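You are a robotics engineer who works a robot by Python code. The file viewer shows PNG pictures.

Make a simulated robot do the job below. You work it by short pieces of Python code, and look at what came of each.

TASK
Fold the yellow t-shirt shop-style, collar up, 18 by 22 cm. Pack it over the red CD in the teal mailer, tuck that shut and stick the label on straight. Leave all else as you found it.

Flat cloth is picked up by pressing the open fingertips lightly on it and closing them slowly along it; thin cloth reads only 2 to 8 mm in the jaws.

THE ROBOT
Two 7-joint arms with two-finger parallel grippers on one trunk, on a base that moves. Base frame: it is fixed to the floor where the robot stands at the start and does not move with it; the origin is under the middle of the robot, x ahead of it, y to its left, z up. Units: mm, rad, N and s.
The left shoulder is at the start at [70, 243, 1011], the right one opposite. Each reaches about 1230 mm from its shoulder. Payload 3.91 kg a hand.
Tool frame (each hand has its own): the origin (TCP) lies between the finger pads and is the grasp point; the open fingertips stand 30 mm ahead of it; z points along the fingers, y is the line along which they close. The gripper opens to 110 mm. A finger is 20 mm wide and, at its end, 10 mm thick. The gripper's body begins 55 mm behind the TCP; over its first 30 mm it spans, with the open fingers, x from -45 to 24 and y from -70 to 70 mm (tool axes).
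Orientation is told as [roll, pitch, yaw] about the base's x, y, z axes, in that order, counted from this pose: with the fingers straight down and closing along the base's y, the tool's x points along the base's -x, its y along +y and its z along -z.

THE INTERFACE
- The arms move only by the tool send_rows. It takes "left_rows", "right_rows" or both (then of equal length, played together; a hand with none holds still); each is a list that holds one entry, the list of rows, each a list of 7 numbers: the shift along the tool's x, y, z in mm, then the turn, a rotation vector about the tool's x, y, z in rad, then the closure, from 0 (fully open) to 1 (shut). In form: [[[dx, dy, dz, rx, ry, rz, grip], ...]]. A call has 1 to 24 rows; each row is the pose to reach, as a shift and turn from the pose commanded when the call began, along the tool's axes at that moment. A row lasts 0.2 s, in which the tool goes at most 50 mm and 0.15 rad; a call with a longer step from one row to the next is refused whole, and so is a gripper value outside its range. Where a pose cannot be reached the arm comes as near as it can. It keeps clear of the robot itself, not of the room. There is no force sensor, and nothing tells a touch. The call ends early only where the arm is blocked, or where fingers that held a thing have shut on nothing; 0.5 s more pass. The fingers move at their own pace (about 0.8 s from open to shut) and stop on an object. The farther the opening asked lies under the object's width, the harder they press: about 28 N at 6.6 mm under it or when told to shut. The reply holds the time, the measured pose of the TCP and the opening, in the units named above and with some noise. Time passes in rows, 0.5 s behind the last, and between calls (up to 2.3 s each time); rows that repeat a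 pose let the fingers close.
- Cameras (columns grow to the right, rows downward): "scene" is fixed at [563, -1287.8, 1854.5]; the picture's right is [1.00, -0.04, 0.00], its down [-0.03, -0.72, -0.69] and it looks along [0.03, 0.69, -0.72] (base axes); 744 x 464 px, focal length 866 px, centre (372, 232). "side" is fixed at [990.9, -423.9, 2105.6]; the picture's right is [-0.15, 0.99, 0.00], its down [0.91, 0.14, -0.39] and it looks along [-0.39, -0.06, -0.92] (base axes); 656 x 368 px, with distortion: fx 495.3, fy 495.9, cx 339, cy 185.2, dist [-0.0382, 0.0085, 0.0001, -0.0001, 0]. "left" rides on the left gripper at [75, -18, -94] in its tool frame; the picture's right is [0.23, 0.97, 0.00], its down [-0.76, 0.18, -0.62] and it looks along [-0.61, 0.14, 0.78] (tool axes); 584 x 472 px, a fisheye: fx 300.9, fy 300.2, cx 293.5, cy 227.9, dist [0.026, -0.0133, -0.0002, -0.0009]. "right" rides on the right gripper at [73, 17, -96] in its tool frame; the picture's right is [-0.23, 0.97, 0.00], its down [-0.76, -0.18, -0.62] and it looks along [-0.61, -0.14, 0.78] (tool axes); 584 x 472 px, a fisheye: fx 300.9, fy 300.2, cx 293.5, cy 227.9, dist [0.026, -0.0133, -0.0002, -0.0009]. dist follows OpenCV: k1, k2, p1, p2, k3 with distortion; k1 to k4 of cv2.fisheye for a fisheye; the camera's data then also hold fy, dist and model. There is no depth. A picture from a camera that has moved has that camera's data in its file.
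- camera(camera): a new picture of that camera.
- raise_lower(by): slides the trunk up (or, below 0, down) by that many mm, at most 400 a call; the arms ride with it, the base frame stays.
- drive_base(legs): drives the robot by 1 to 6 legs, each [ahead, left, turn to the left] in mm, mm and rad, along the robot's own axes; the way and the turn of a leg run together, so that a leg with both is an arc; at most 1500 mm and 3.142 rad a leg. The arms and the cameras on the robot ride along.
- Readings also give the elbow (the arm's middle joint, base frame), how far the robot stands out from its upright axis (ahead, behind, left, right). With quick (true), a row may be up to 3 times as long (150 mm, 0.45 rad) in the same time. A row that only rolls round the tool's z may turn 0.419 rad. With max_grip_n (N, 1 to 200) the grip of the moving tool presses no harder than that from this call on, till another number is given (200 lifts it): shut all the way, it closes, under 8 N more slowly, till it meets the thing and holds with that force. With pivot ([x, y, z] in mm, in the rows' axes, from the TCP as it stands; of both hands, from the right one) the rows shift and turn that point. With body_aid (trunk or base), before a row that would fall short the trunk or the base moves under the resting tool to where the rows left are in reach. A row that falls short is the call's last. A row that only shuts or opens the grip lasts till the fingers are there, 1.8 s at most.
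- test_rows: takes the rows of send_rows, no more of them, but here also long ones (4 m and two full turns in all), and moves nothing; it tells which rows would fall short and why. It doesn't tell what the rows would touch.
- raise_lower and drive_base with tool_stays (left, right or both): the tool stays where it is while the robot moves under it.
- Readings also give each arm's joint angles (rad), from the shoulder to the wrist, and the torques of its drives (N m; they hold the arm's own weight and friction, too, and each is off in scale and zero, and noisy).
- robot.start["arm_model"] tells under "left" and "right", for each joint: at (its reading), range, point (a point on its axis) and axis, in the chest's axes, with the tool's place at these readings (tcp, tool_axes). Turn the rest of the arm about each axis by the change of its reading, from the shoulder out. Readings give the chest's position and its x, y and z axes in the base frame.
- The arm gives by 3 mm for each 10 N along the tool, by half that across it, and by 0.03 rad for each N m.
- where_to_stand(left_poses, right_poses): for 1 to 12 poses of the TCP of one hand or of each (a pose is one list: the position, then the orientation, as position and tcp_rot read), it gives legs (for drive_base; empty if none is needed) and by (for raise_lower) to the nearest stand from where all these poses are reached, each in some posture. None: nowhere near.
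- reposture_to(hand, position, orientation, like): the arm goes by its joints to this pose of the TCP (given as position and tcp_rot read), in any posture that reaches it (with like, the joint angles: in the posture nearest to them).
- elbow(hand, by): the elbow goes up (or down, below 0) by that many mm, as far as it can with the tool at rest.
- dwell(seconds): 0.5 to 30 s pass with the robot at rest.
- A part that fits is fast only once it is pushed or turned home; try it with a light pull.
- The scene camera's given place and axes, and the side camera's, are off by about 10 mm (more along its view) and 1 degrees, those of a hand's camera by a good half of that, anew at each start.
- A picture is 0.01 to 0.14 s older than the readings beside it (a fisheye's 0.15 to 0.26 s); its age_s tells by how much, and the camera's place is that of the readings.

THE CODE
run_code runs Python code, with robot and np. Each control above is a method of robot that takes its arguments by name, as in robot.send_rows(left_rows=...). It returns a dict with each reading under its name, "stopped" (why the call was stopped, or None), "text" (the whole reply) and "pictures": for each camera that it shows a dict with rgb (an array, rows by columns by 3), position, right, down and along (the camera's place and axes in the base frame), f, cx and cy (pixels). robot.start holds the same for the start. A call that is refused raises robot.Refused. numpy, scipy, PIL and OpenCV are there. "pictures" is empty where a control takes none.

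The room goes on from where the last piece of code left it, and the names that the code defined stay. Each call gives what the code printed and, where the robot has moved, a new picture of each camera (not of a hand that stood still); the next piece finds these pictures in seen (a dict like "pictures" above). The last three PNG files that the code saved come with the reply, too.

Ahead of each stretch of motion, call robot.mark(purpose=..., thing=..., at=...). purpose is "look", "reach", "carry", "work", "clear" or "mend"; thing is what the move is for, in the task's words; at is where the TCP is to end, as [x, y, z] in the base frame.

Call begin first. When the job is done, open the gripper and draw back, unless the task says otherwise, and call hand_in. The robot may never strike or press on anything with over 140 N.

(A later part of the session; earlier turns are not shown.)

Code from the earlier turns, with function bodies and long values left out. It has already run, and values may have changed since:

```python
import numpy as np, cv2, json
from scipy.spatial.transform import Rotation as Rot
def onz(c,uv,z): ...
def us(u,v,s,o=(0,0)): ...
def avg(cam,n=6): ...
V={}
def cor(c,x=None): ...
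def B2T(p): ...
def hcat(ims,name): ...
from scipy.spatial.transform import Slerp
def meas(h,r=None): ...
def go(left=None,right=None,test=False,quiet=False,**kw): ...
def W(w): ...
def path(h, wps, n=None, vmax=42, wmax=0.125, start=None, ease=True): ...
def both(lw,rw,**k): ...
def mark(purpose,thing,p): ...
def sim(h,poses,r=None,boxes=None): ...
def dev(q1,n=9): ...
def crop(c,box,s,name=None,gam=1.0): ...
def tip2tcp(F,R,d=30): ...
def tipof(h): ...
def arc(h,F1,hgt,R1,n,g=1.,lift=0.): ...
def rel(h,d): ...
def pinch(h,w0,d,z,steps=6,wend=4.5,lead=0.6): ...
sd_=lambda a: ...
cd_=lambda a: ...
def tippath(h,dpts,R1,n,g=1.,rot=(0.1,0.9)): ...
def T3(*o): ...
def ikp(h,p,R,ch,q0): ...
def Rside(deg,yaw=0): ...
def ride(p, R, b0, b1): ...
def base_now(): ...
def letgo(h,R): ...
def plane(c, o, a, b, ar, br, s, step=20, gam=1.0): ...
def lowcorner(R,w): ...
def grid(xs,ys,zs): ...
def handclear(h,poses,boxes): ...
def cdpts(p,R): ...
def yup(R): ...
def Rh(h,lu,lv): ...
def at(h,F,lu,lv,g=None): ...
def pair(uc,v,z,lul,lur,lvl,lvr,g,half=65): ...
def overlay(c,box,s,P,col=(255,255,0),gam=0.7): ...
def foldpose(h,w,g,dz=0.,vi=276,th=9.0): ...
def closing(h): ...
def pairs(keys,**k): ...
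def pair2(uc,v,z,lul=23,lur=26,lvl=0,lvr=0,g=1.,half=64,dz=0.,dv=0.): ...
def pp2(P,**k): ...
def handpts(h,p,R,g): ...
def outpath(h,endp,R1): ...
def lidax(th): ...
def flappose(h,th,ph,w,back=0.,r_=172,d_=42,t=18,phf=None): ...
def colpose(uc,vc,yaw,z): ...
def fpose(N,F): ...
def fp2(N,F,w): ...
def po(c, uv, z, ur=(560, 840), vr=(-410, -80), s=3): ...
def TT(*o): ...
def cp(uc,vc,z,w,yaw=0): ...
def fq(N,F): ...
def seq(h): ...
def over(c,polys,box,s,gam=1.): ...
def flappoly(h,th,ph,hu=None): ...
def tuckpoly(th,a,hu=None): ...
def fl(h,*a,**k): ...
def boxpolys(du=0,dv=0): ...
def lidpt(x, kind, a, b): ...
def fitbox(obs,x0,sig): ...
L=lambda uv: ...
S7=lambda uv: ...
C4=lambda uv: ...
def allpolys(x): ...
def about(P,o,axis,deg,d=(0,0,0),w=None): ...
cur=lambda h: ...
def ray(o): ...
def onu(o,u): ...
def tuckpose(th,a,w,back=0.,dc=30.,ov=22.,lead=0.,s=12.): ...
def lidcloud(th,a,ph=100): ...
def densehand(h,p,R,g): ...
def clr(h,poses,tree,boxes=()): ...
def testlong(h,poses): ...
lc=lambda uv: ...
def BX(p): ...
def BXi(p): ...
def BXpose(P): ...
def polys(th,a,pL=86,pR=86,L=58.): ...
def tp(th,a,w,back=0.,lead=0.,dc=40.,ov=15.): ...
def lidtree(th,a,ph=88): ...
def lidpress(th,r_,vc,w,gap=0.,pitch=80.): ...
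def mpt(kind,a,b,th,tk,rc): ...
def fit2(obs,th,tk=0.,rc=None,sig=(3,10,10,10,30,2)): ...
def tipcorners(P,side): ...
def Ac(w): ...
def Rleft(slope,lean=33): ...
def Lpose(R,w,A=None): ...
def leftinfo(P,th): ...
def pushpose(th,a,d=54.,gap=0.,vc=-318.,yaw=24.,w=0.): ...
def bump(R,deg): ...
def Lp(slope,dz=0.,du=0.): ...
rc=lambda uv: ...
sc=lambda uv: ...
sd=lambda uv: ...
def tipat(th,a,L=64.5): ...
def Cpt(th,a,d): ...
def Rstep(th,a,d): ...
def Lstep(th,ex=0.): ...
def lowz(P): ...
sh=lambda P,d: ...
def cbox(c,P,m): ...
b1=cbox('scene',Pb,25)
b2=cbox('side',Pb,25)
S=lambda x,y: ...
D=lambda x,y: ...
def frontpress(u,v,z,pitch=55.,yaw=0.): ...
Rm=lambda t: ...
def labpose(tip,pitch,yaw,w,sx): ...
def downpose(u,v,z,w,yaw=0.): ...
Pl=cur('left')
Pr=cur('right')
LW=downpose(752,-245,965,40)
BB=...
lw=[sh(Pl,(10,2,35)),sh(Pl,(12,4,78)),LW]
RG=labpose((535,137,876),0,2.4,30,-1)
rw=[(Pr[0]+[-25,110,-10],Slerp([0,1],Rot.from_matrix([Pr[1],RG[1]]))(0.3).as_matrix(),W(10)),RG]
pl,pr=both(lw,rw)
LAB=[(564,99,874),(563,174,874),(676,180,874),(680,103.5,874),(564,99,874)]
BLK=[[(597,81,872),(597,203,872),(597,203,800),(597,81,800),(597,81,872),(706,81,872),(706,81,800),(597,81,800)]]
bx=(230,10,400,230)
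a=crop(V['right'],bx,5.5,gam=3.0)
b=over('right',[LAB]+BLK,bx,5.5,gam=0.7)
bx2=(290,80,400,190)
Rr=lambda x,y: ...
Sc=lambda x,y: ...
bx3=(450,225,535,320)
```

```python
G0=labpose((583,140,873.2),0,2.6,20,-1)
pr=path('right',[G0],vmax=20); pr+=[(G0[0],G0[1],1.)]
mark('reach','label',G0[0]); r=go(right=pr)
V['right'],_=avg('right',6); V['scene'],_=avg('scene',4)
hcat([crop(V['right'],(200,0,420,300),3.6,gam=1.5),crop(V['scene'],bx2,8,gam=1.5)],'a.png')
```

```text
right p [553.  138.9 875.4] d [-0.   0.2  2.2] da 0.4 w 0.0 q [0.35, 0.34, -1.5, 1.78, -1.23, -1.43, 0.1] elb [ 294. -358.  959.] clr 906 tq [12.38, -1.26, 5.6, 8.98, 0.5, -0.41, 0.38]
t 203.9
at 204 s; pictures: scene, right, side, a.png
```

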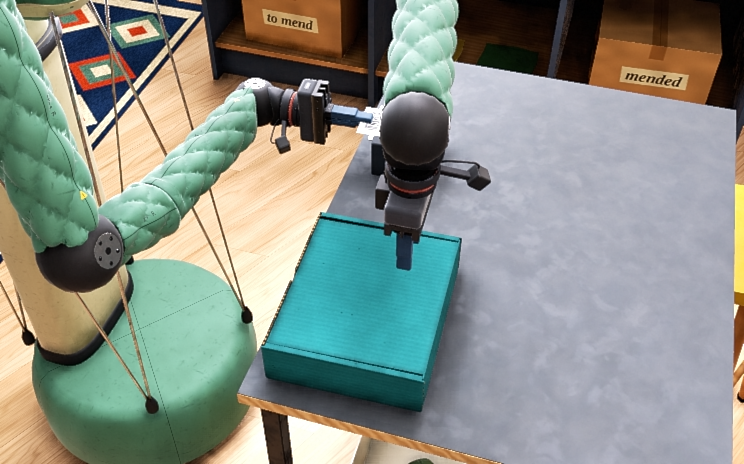

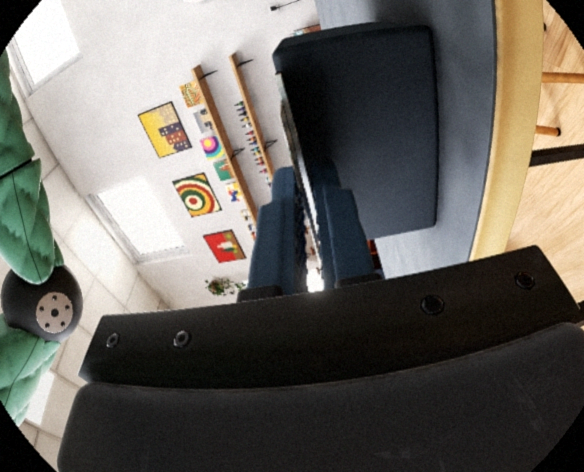

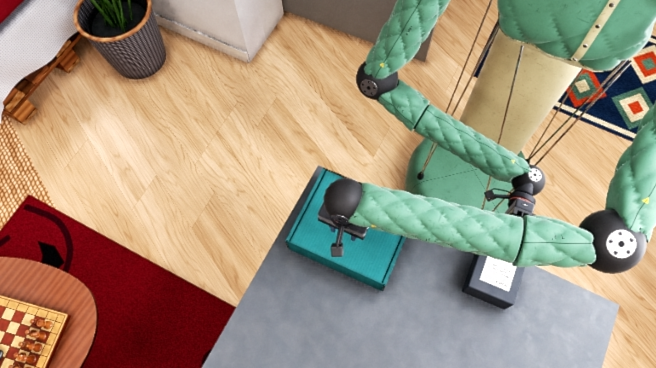

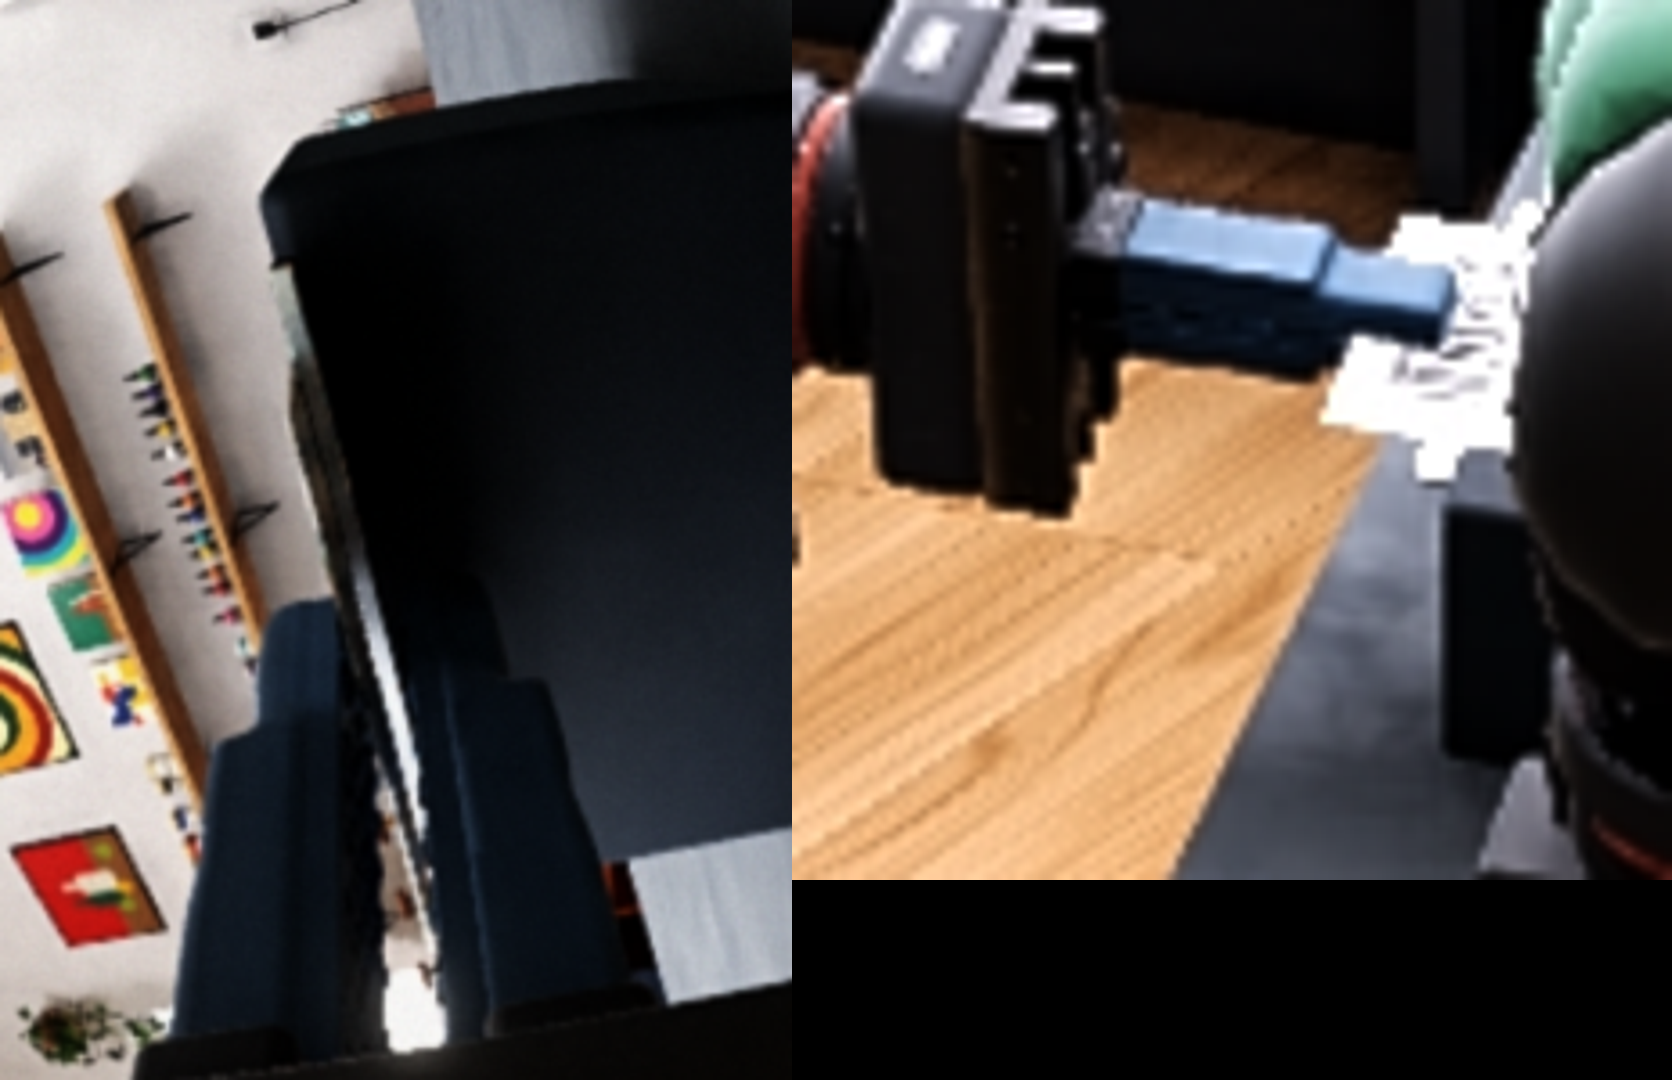

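```python
r2=robot.camera(camera='right'); print(r2['text'][:1500]); 
V['right'],_=avg('right',6)
crop(V['right'],(200,0,420,300),3.6,'a.png',gam=1.0)
```

```text
taken
at 204 s; pictures: a.png
```

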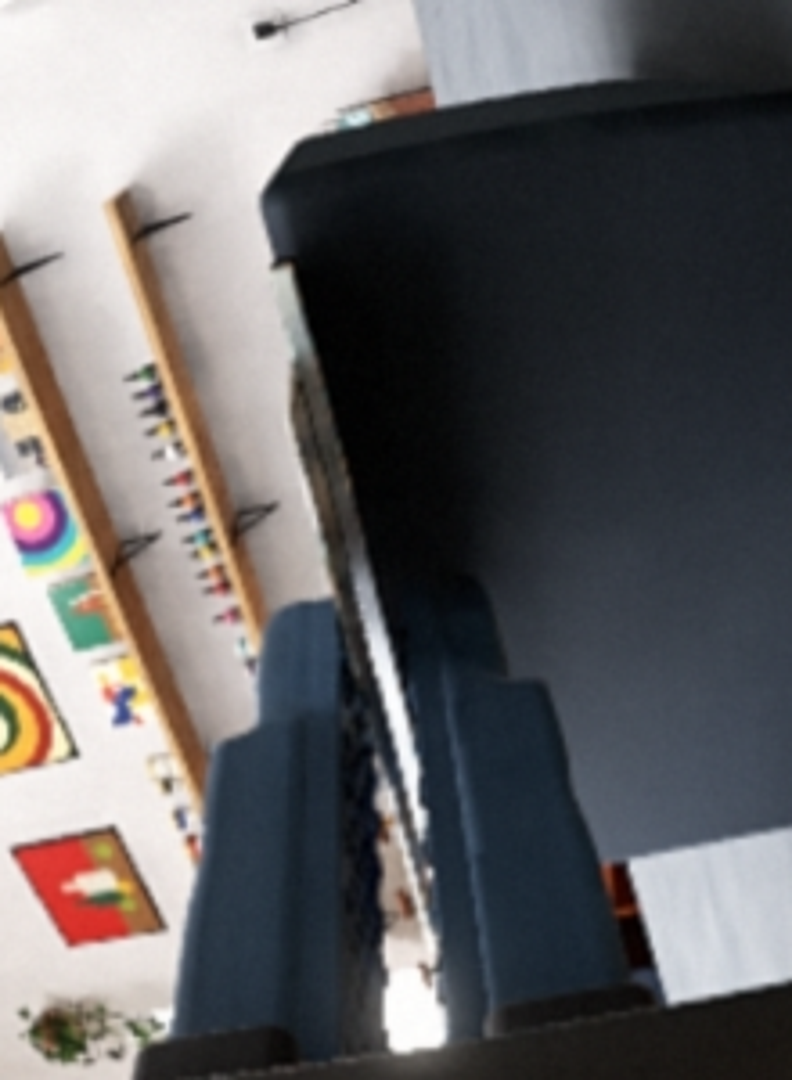

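```python
G1=labpose((585.5,140.1,892),13,2.6,0,-1)
pr=path('right',[G1],n=5)
mark('work','label',G1[0]); r=go(right=pr)
V['right'],_=avg('right',6); V['scene'],_=avg('scene',4); V['side'],_=avg('side',4)
hcat([crop(V['right'],(200,0,420,300),3.0,gam=1.0),crop(V['scene'],bx2,6,gam=1.5),crop(V['side'],bx3,6,gam=1.5)],'a.png')
```

```text
right p [556.2 138.9 898.4] d [-0.1  0.1 -0.3] da 0.2 w 0.0 q [0.33, 0.34, -1.43, 1.91, -0.97, -1.42, -0.08] elb [ 289. -363.  959.] clr 955 tq [14.51, -2.34, 8.61, 10.81, -1.2, 0.04, 0.06]
t 205.2
at 205 s; pictures: scene, right, side, a.png
```

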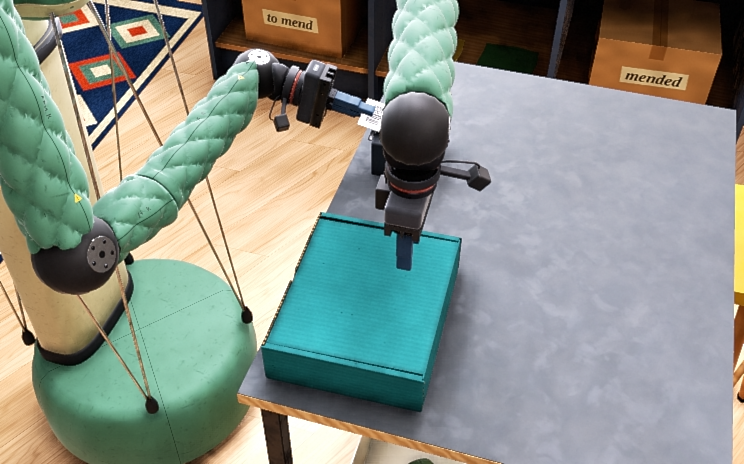

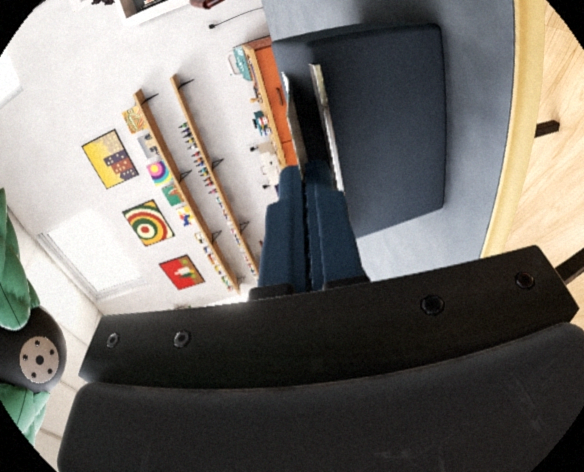

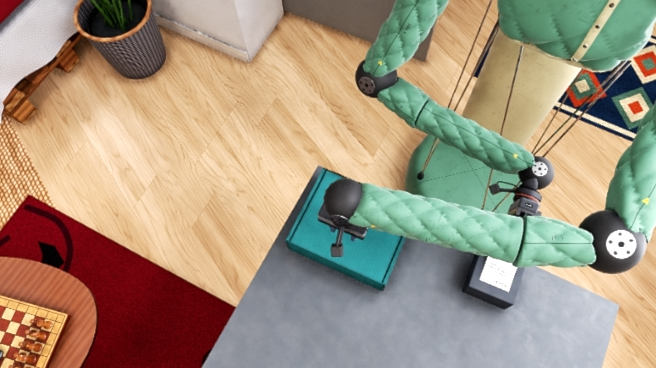

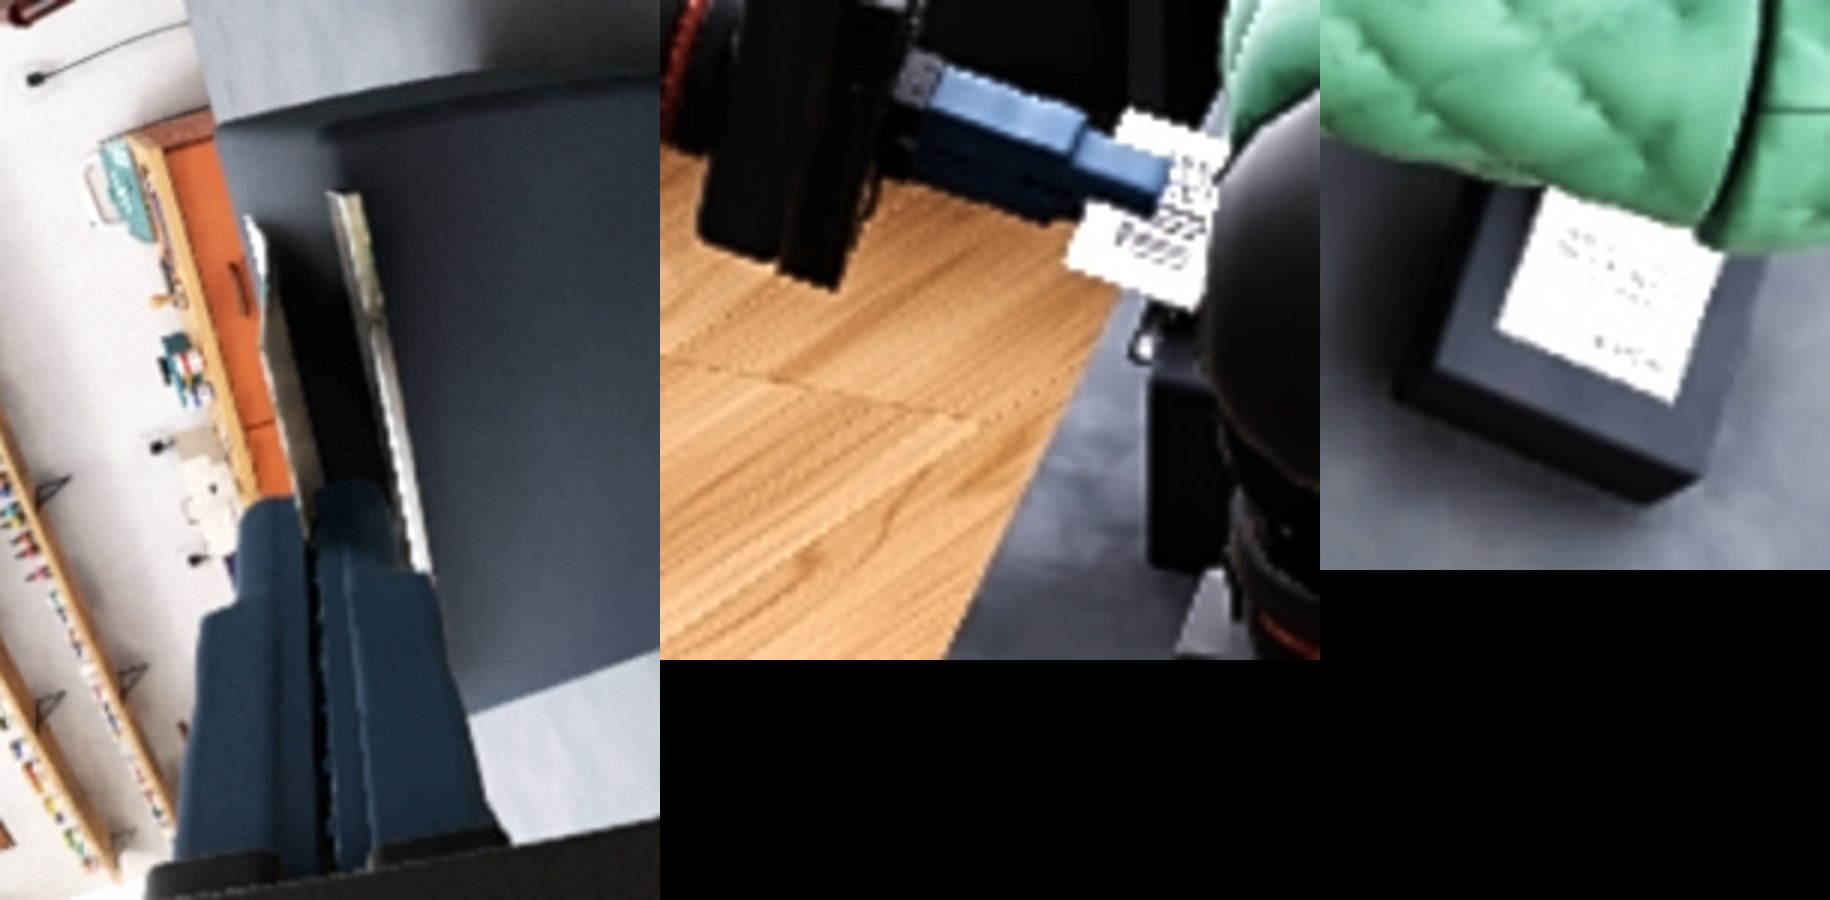

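```python
print(TT(('right',us(247,215,3,(200,0))),('side',us(177,328,6,bx3[:2]))))
print(TT(('right',us(262,345,3,(200,0))),('scene',us(1066-660,263,6,bx2[:2]))))
def labpoly(P,off=(0,0),L=115.,Wd=76.,ov=20.5):
    p,R=P[0],P[1]; z=B2T(R[:,2]); x=B2T(R[:,0]); n0=p+(30-ov)*z
    return [n0+a*z+b*x for a,b in ((0,Wd/2),(0,-Wd/2),(L,-Wd/2),(L,Wd/2),(0,Wd/2))]
LP=labpoly(meas('right')); print(np.round(LP,1))
hcat([over('right',[LP],(250,40,360,200),6),over('side',[LP],bx3,9)],'a.png')
```

```text
(array([679.2, 106. , 873.3]), [1.9, 1.9])
(array([566.9, 101.5, 892.8]), [0.5, 0.5])
[[567.1 101.3 896.2]
 [563.7 177.2 896.4]
 [675.7 182.3 870.7]
 [679.1 106.4 870.6]
 [567.1 101.3 896.2]]
at 205 s; pictures: a.png
```

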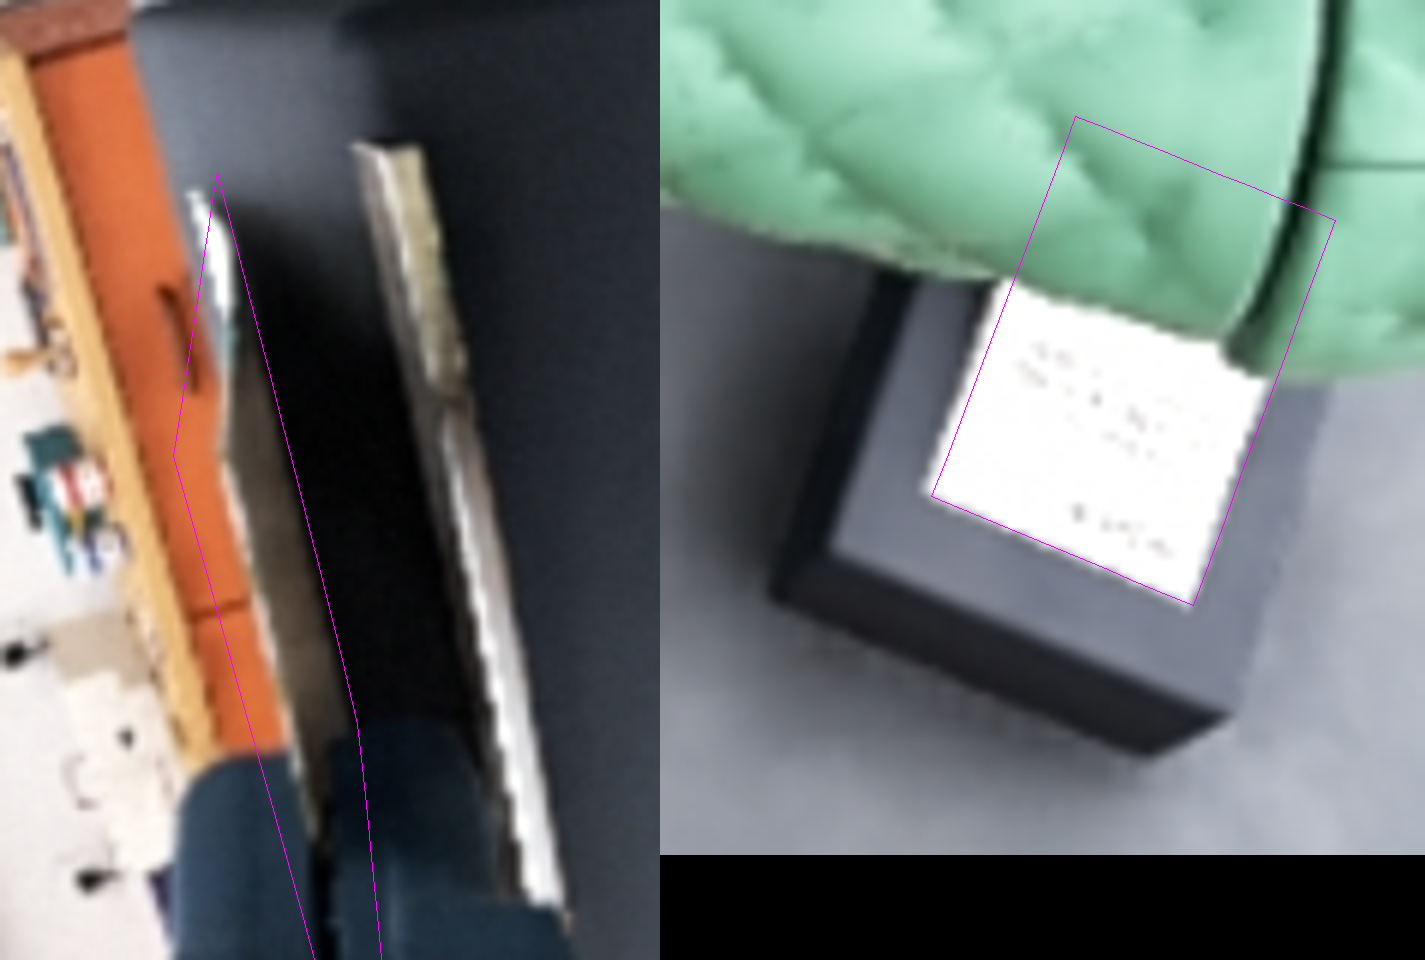

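```python
def labbox(u,v,z,pitch,w,dyaw=0.): return BXpose(labpose((u,v,z),pitch,dyaw,w,-1))
C1=labbox(655,-244.5,945,20,0)
pr=path('right',[labpose((595,140.5,918),20,2.6,0,-1),labpose((604,139,948),20,2.6,0,-1)],vmax=12)
pr2=path('right',[labpose((618,60,958),20,2.4,0,-1),C1],start=pr[-1],vmax=36)
pr=pr[:-1]+pr2
print(len(pr)); sim('right',pr); print(go(right=pr,test=True))
mark('carry','label',C1[0]); r=go(right=pr)
for c in ('scene','side','left','right'): V[c],_=avg(c,4)
crop(V['scene'],b1,4.5,'a.png',gam=1.2)
hcat([crop(V['left'],(0,0,584,472),1.6,gam=1.2),crop(V['right'],(0,0,584,472),1.6,gam=1.2)],'c.png')
```

```text
18
sim right clr 962 err 0 [0.33, 1.07, -1.2, 2.2, -0.64, -1.05, 0.12] [ 224. -673. 1182.]
every row is in reach
right p [ 620.7 -246.6  954.9] d [-0.6  0.1 -0.4] da 0.3 w 0.0 q [0.33, 1.08, -1.2, 2.22, -0.65, -1.06, 0.11] elb [ 220. -674. 1181.] clr 1091 tq [13.48, 22.07, 15.4, 9.09, -1.23, -0.57, 0.06]
t 209.4
at 209 s; pictures: scene, right, side, a.png, c.png
```

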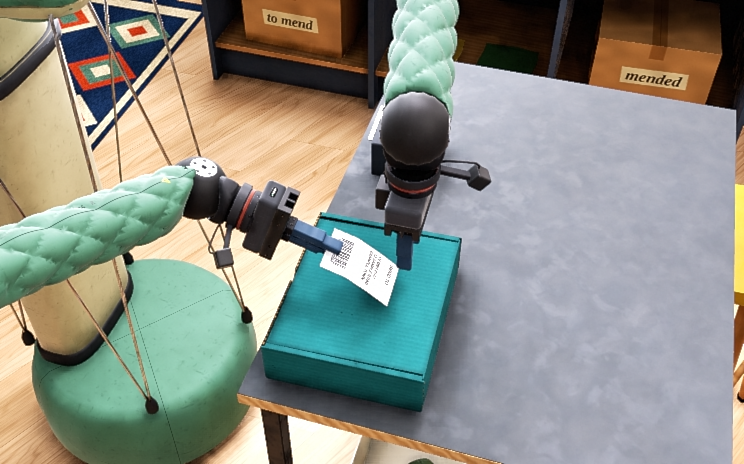

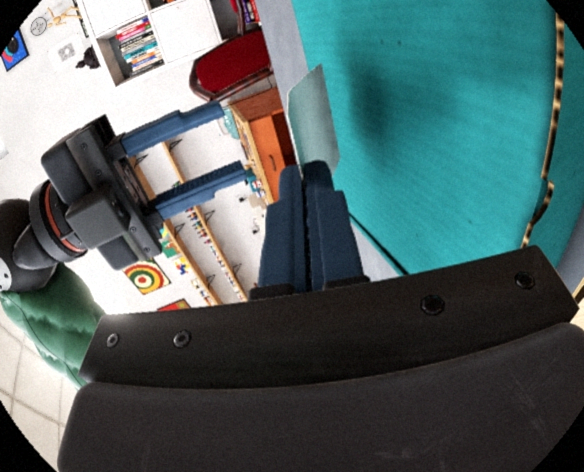

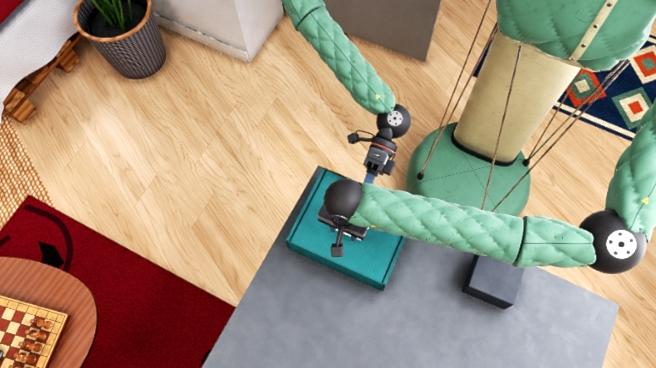

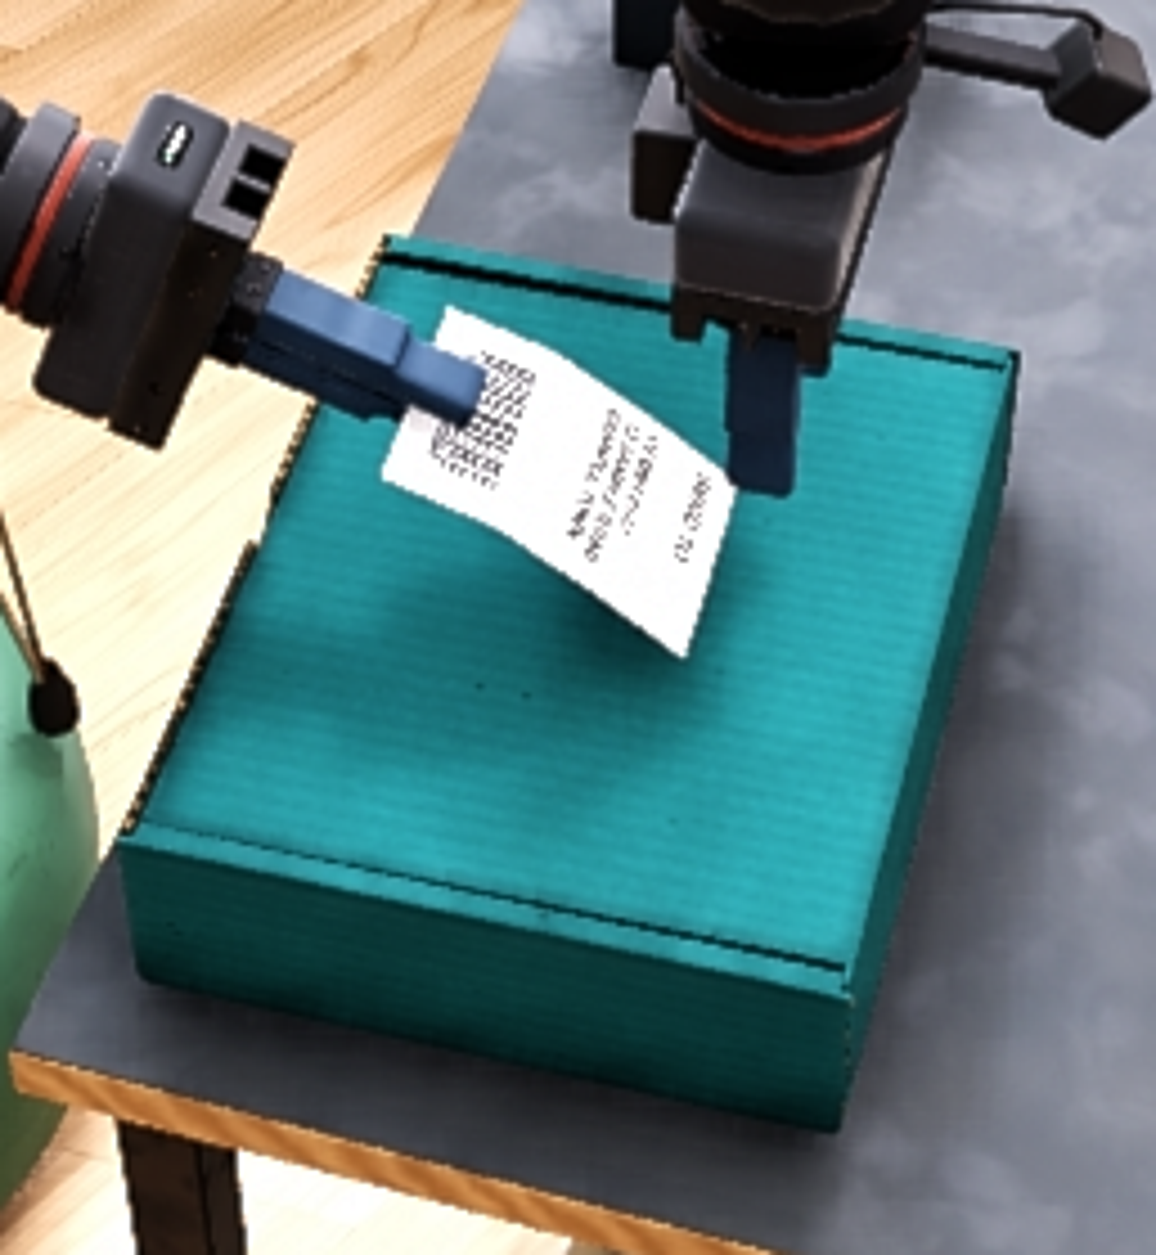

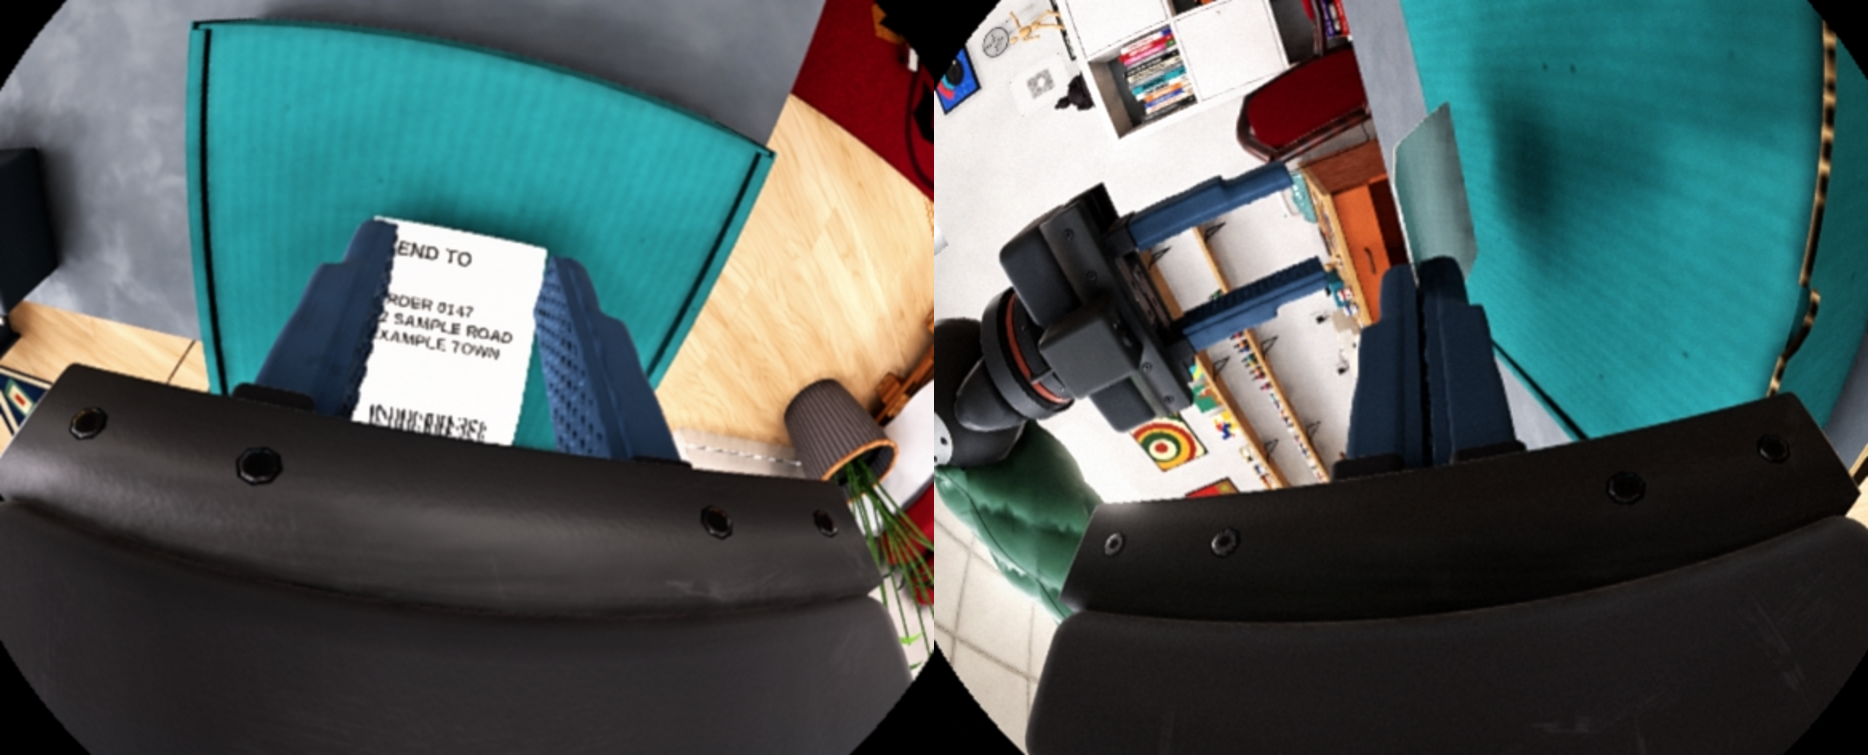

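```python
for c in ('scene','side','left','right'): V[c],_=avg(c,8)
bl=(100,0,500,290); crop(V['left'],bl,4.5,'a.png',gam=1.0)
br=(260,40,370,190); bs=(310,215,410,320)
hcat([crop(V['right'],br,7),crop(V['scene'],bs,10)],'b.png')
crop(V['side'],b2,7,'c.png')
```

```text
at 209 s; pictures: a.png, b.png, c.png
```

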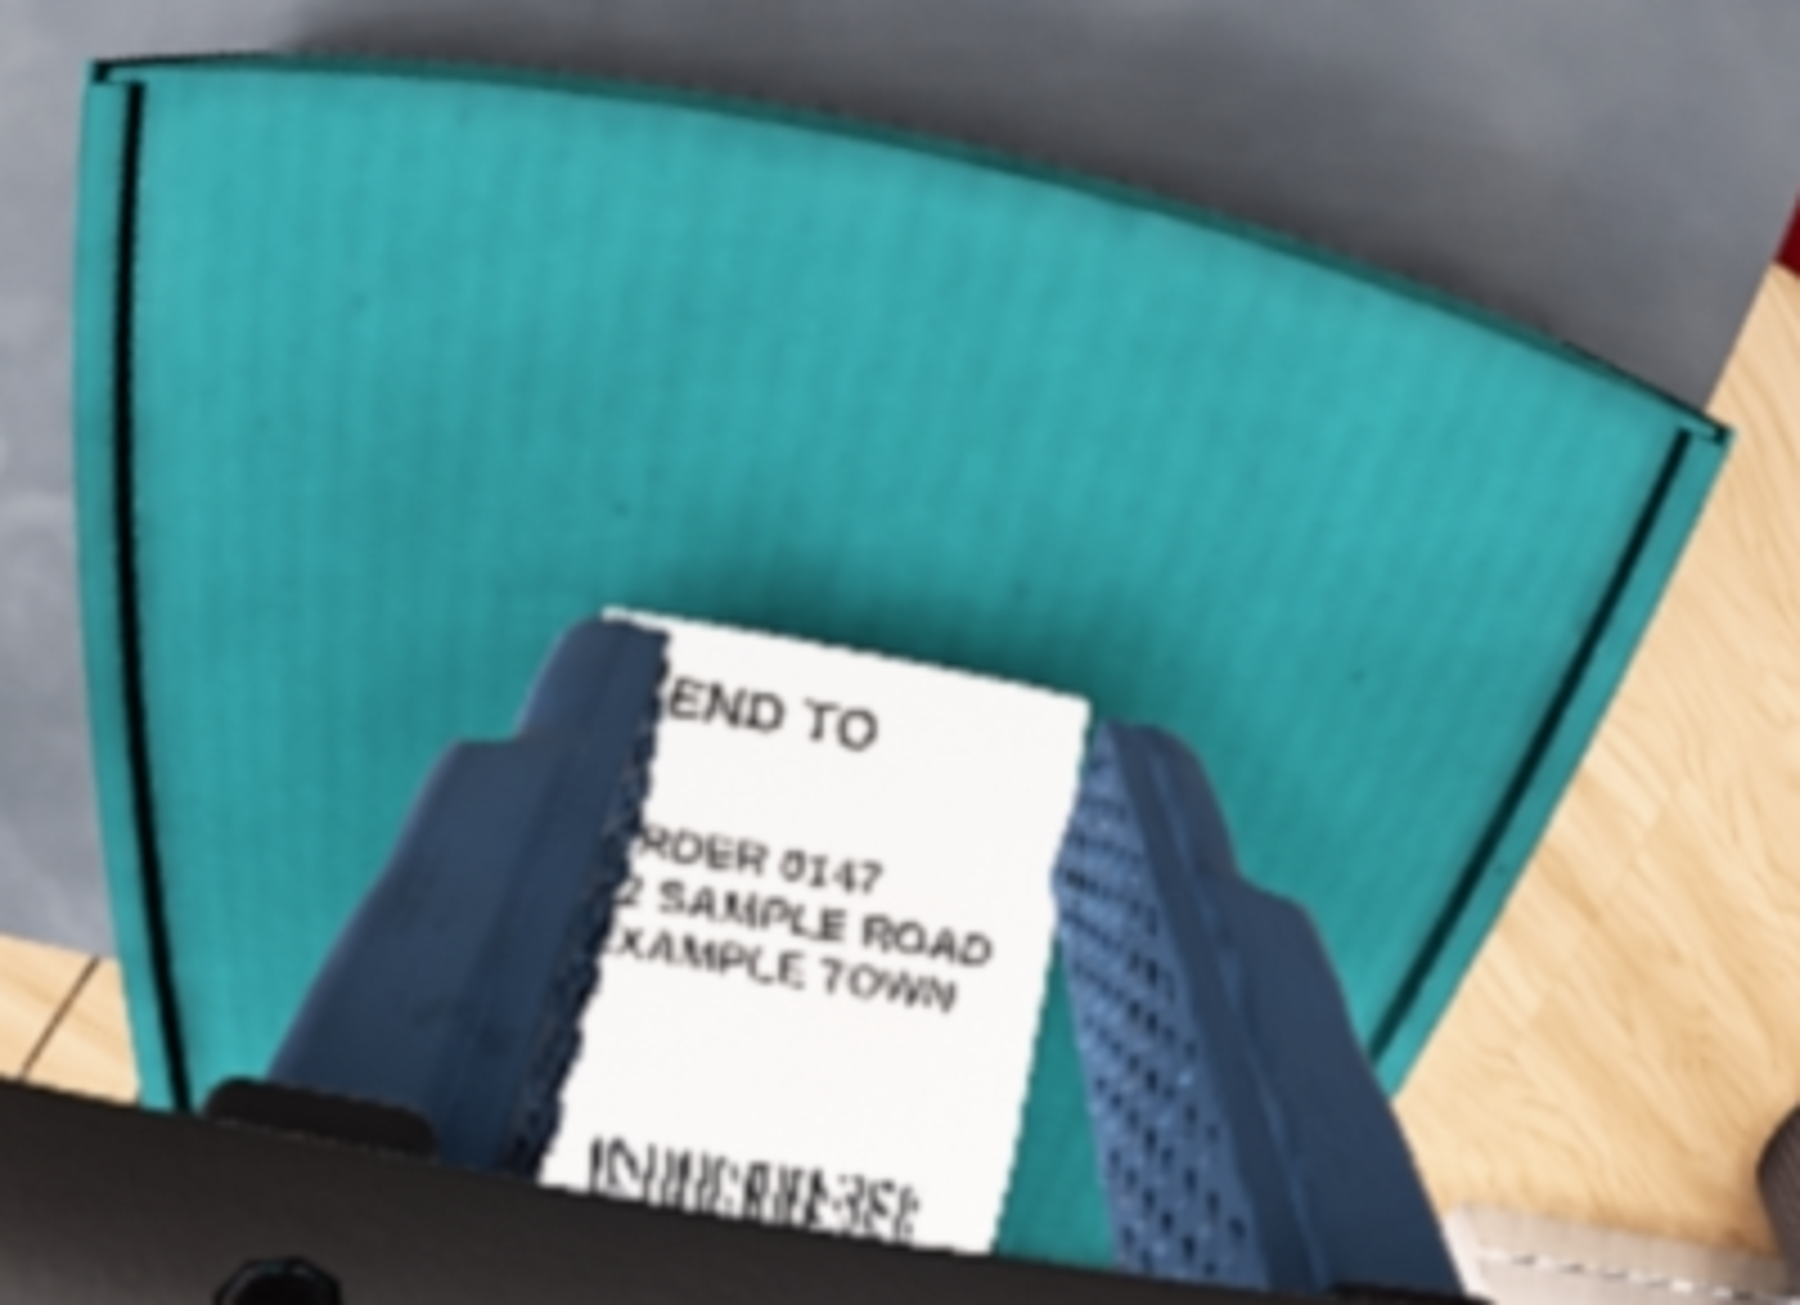

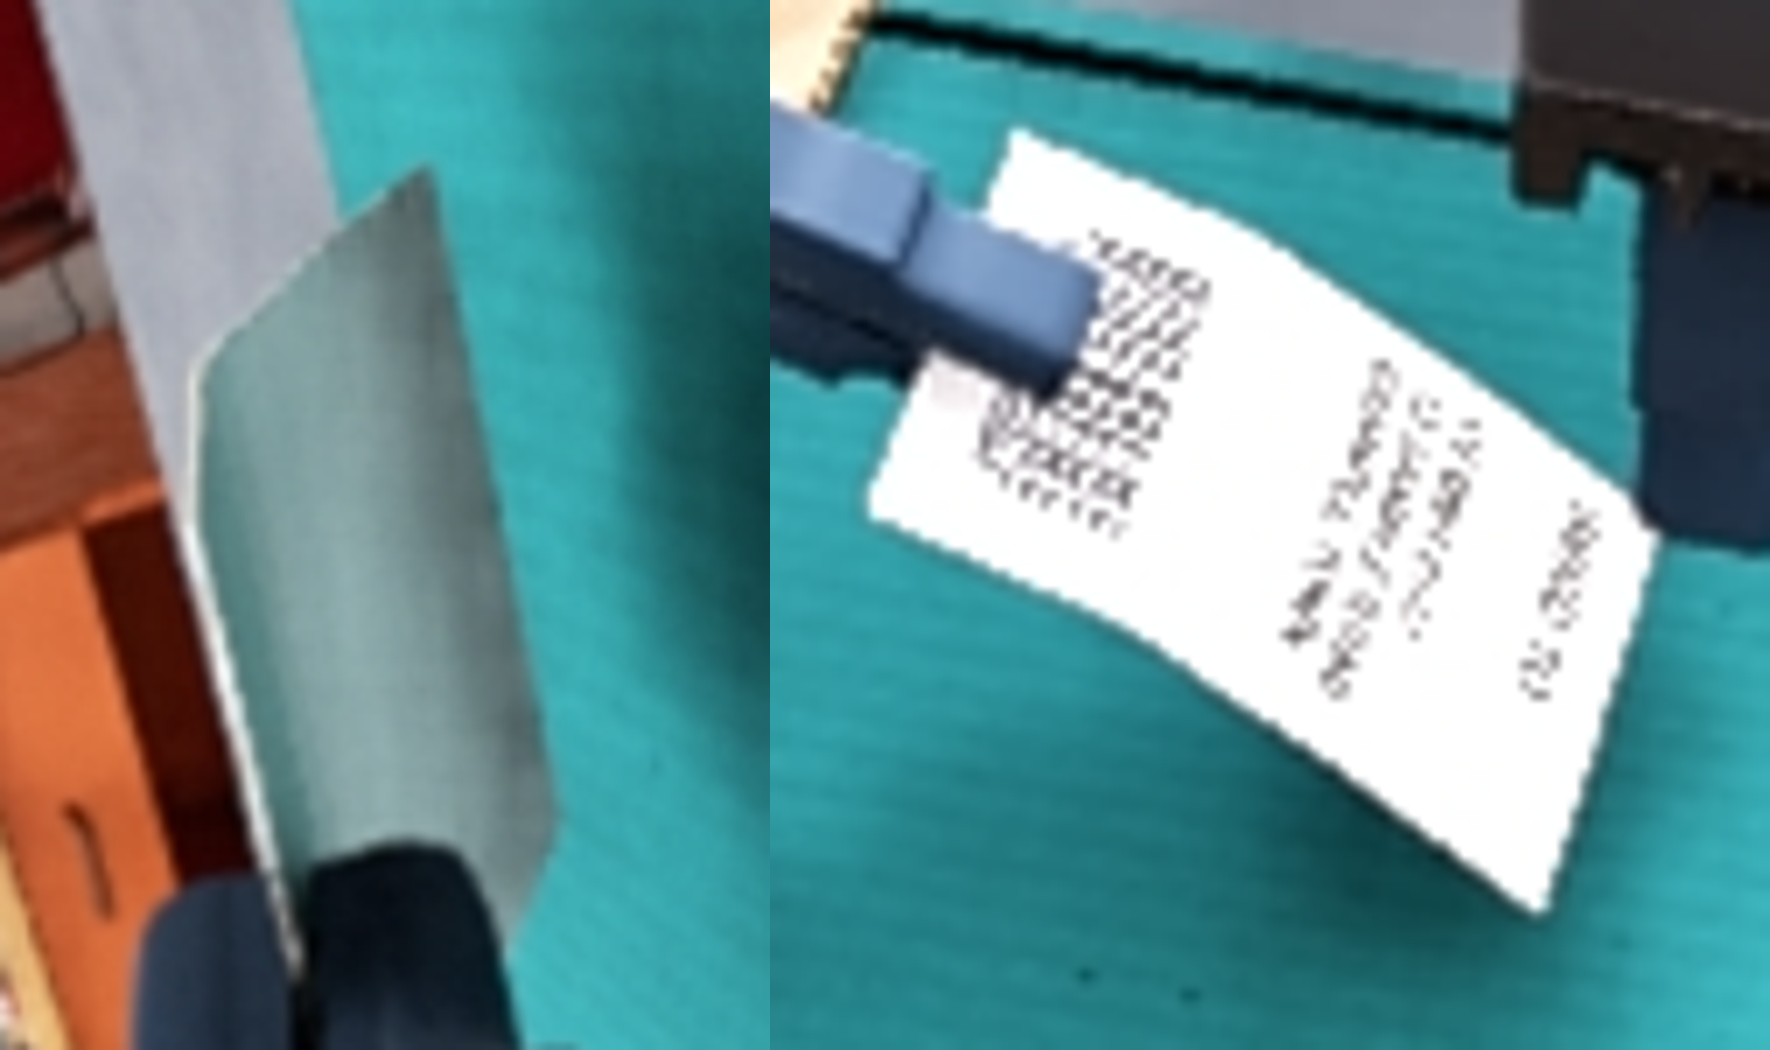

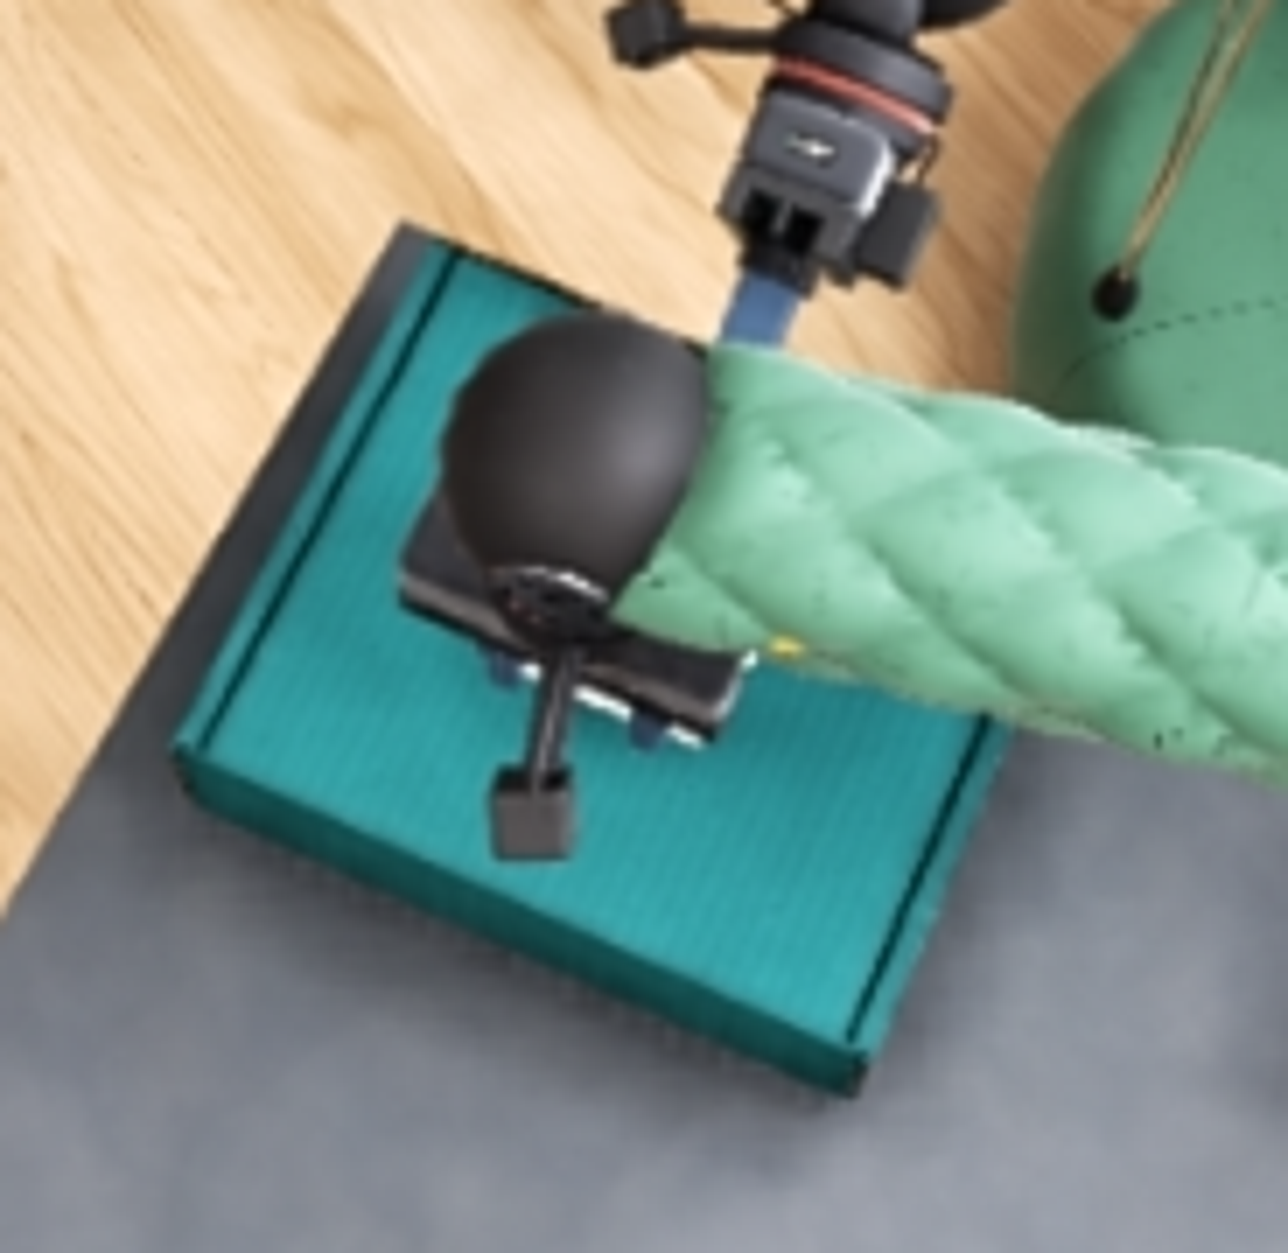

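```python
L_=lambda x,y:('left',us(x,y,4.5,bl[:2])); R_=lambda x,y:('right',us(x,y,7,br[:2])); S_=lambda x,y:('scene',us(x-770,y,10,bs[:2])); S45=lambda x,y:('scene',us(x,y,4.5,b1[:2]))
FR,e1=TT(L_(1090,699),R_(430,163),S_(1543,918)); FL,e2=TT(L_(602,605),R_(558,828),S_(1660,536),D(703,745))
NR,e3=TT(R_(187,520),S_(866,512))
print(FR,e1,FL,e2,NR,e3, 'far edge yaw',np.degrees(np.arctan2(-(FL-FR)[0],(FL-FR)[1])).round(2),np.linalg.norm(FL-FR))
BL,e=TT(L_(88,62),S45(1020,351),D(873,1058)); BR,e_=TT(L_(1735,431),S45(853,1000),D(171,744)); print(BL,e,BR,e_,np.degrees(np.arctan2(-(BL-BR)[0],(BL-BR)[1])).round(2))
def oz(o,z): 
    P=onz(cor(V[o[0]]),o[1],z); return B2T(P)
for nm,a,b,z in (('box back (left cam)',L_(88,62),L_(1735,431),875),('label far (left cam)',L_(602,605),L_(1090,699),(FR[2]+FL[2])/2),('box back scene',S45(1020,351),S45(853,1000),875),('label far scene',S_(1660,536),S_(1543,918),(FR[2]+FL[2])/2),('label near scene',S_(1015,126),S_(866,512),NR[2]),('box back side',D(873,1058),D(171,744),875)):
    A=oz(a,z);B=oz(b,z); print(nm,A.round(1),B.round(1),np.degrees(np.arctan2(-(A-B)[0],(A-B)[1])).round(2))
for nm,a,b in (('box left side',L_(88,62),L_(142,1100)),('box right side',L_(1735,431),L_(1395,1095)),('scene right',S45(853,1000),S45(120,840)),('scene left',S45(1020,351),S45(385,234)),('side right',D(171,744),D(437,240))):
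    A=oz(a,874);B=oz(b,874); print(nm,A.round(1),B.round(1),np.degrees(np.arctan2((A-B)[1],(A-B)[0])).round(2))
print('label long',np.degrees(np.arctan2((FR-NR)[1],(FR-NR)[0])), BXi(FR),BXi(FL),BXi(NR))
```

```text
[ 728.3 -282.   890.4] [2.4, 2.8, 0.6] [ 724.4 -205.1  890.2] [1.8, 2.2, 1.6, 1.4] [ 630.  -284.9  948.5] [0.6, 0.6] far edge yaw 2.9 76.99909090372431
[ 798.2 -102.5  873.1] [1.9, 0.6, 2.1] [ 807.4 -382.1  875.1] [0.9, 0.8, 1.7] 1.88
box back (left cam) [ 799.8 -104.9  875. ] [ 808.2 -381.6  875. ] 1.74
label far (left cam) [ 725.7 -206.5  890.3] [ 728.6 -284.4  890.3] 2.19
box back scene [ 798.9 -103.9  875. ] [ 808.3 -382.2  875. ] 1.92
label far scene [ 725.2 -207.2  890.3] [ 728.3 -282.7  890.3] 2.36
label near scene [ 626.5 -207.6  948.5] [ 630.2 -285.7  948.5] 2.7
box back side [ 796.5 -101.8  875. ] [ 805.8 -382.5  875. ] 1.88
box left side [ 799.8 -104.3  874. ] [ 578.  -110.3  874. ] 1.56
box right side [ 808.2 -382.4  874. ] [ 652.1 -386.9  874. ] 1.67
scene right [ 808.1 -381.5  874. ] [ 577.2 -388.1  874. ] 1.66
scene left [ 798.8 -102.9  874. ] [ 569.2 -110.4  874. ] 1.88
side right [ 805.5 -382.8  874. ] [ 579.6 -387.9  874. ] 1.29
label long 1.6898227991996304 [ 732.6 -283.6  890.4] [ 731.4 -206.6  890.2] [ 634.2 -283.   948.5]
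at 209 s; pictures: none, as the robot has not moved
```

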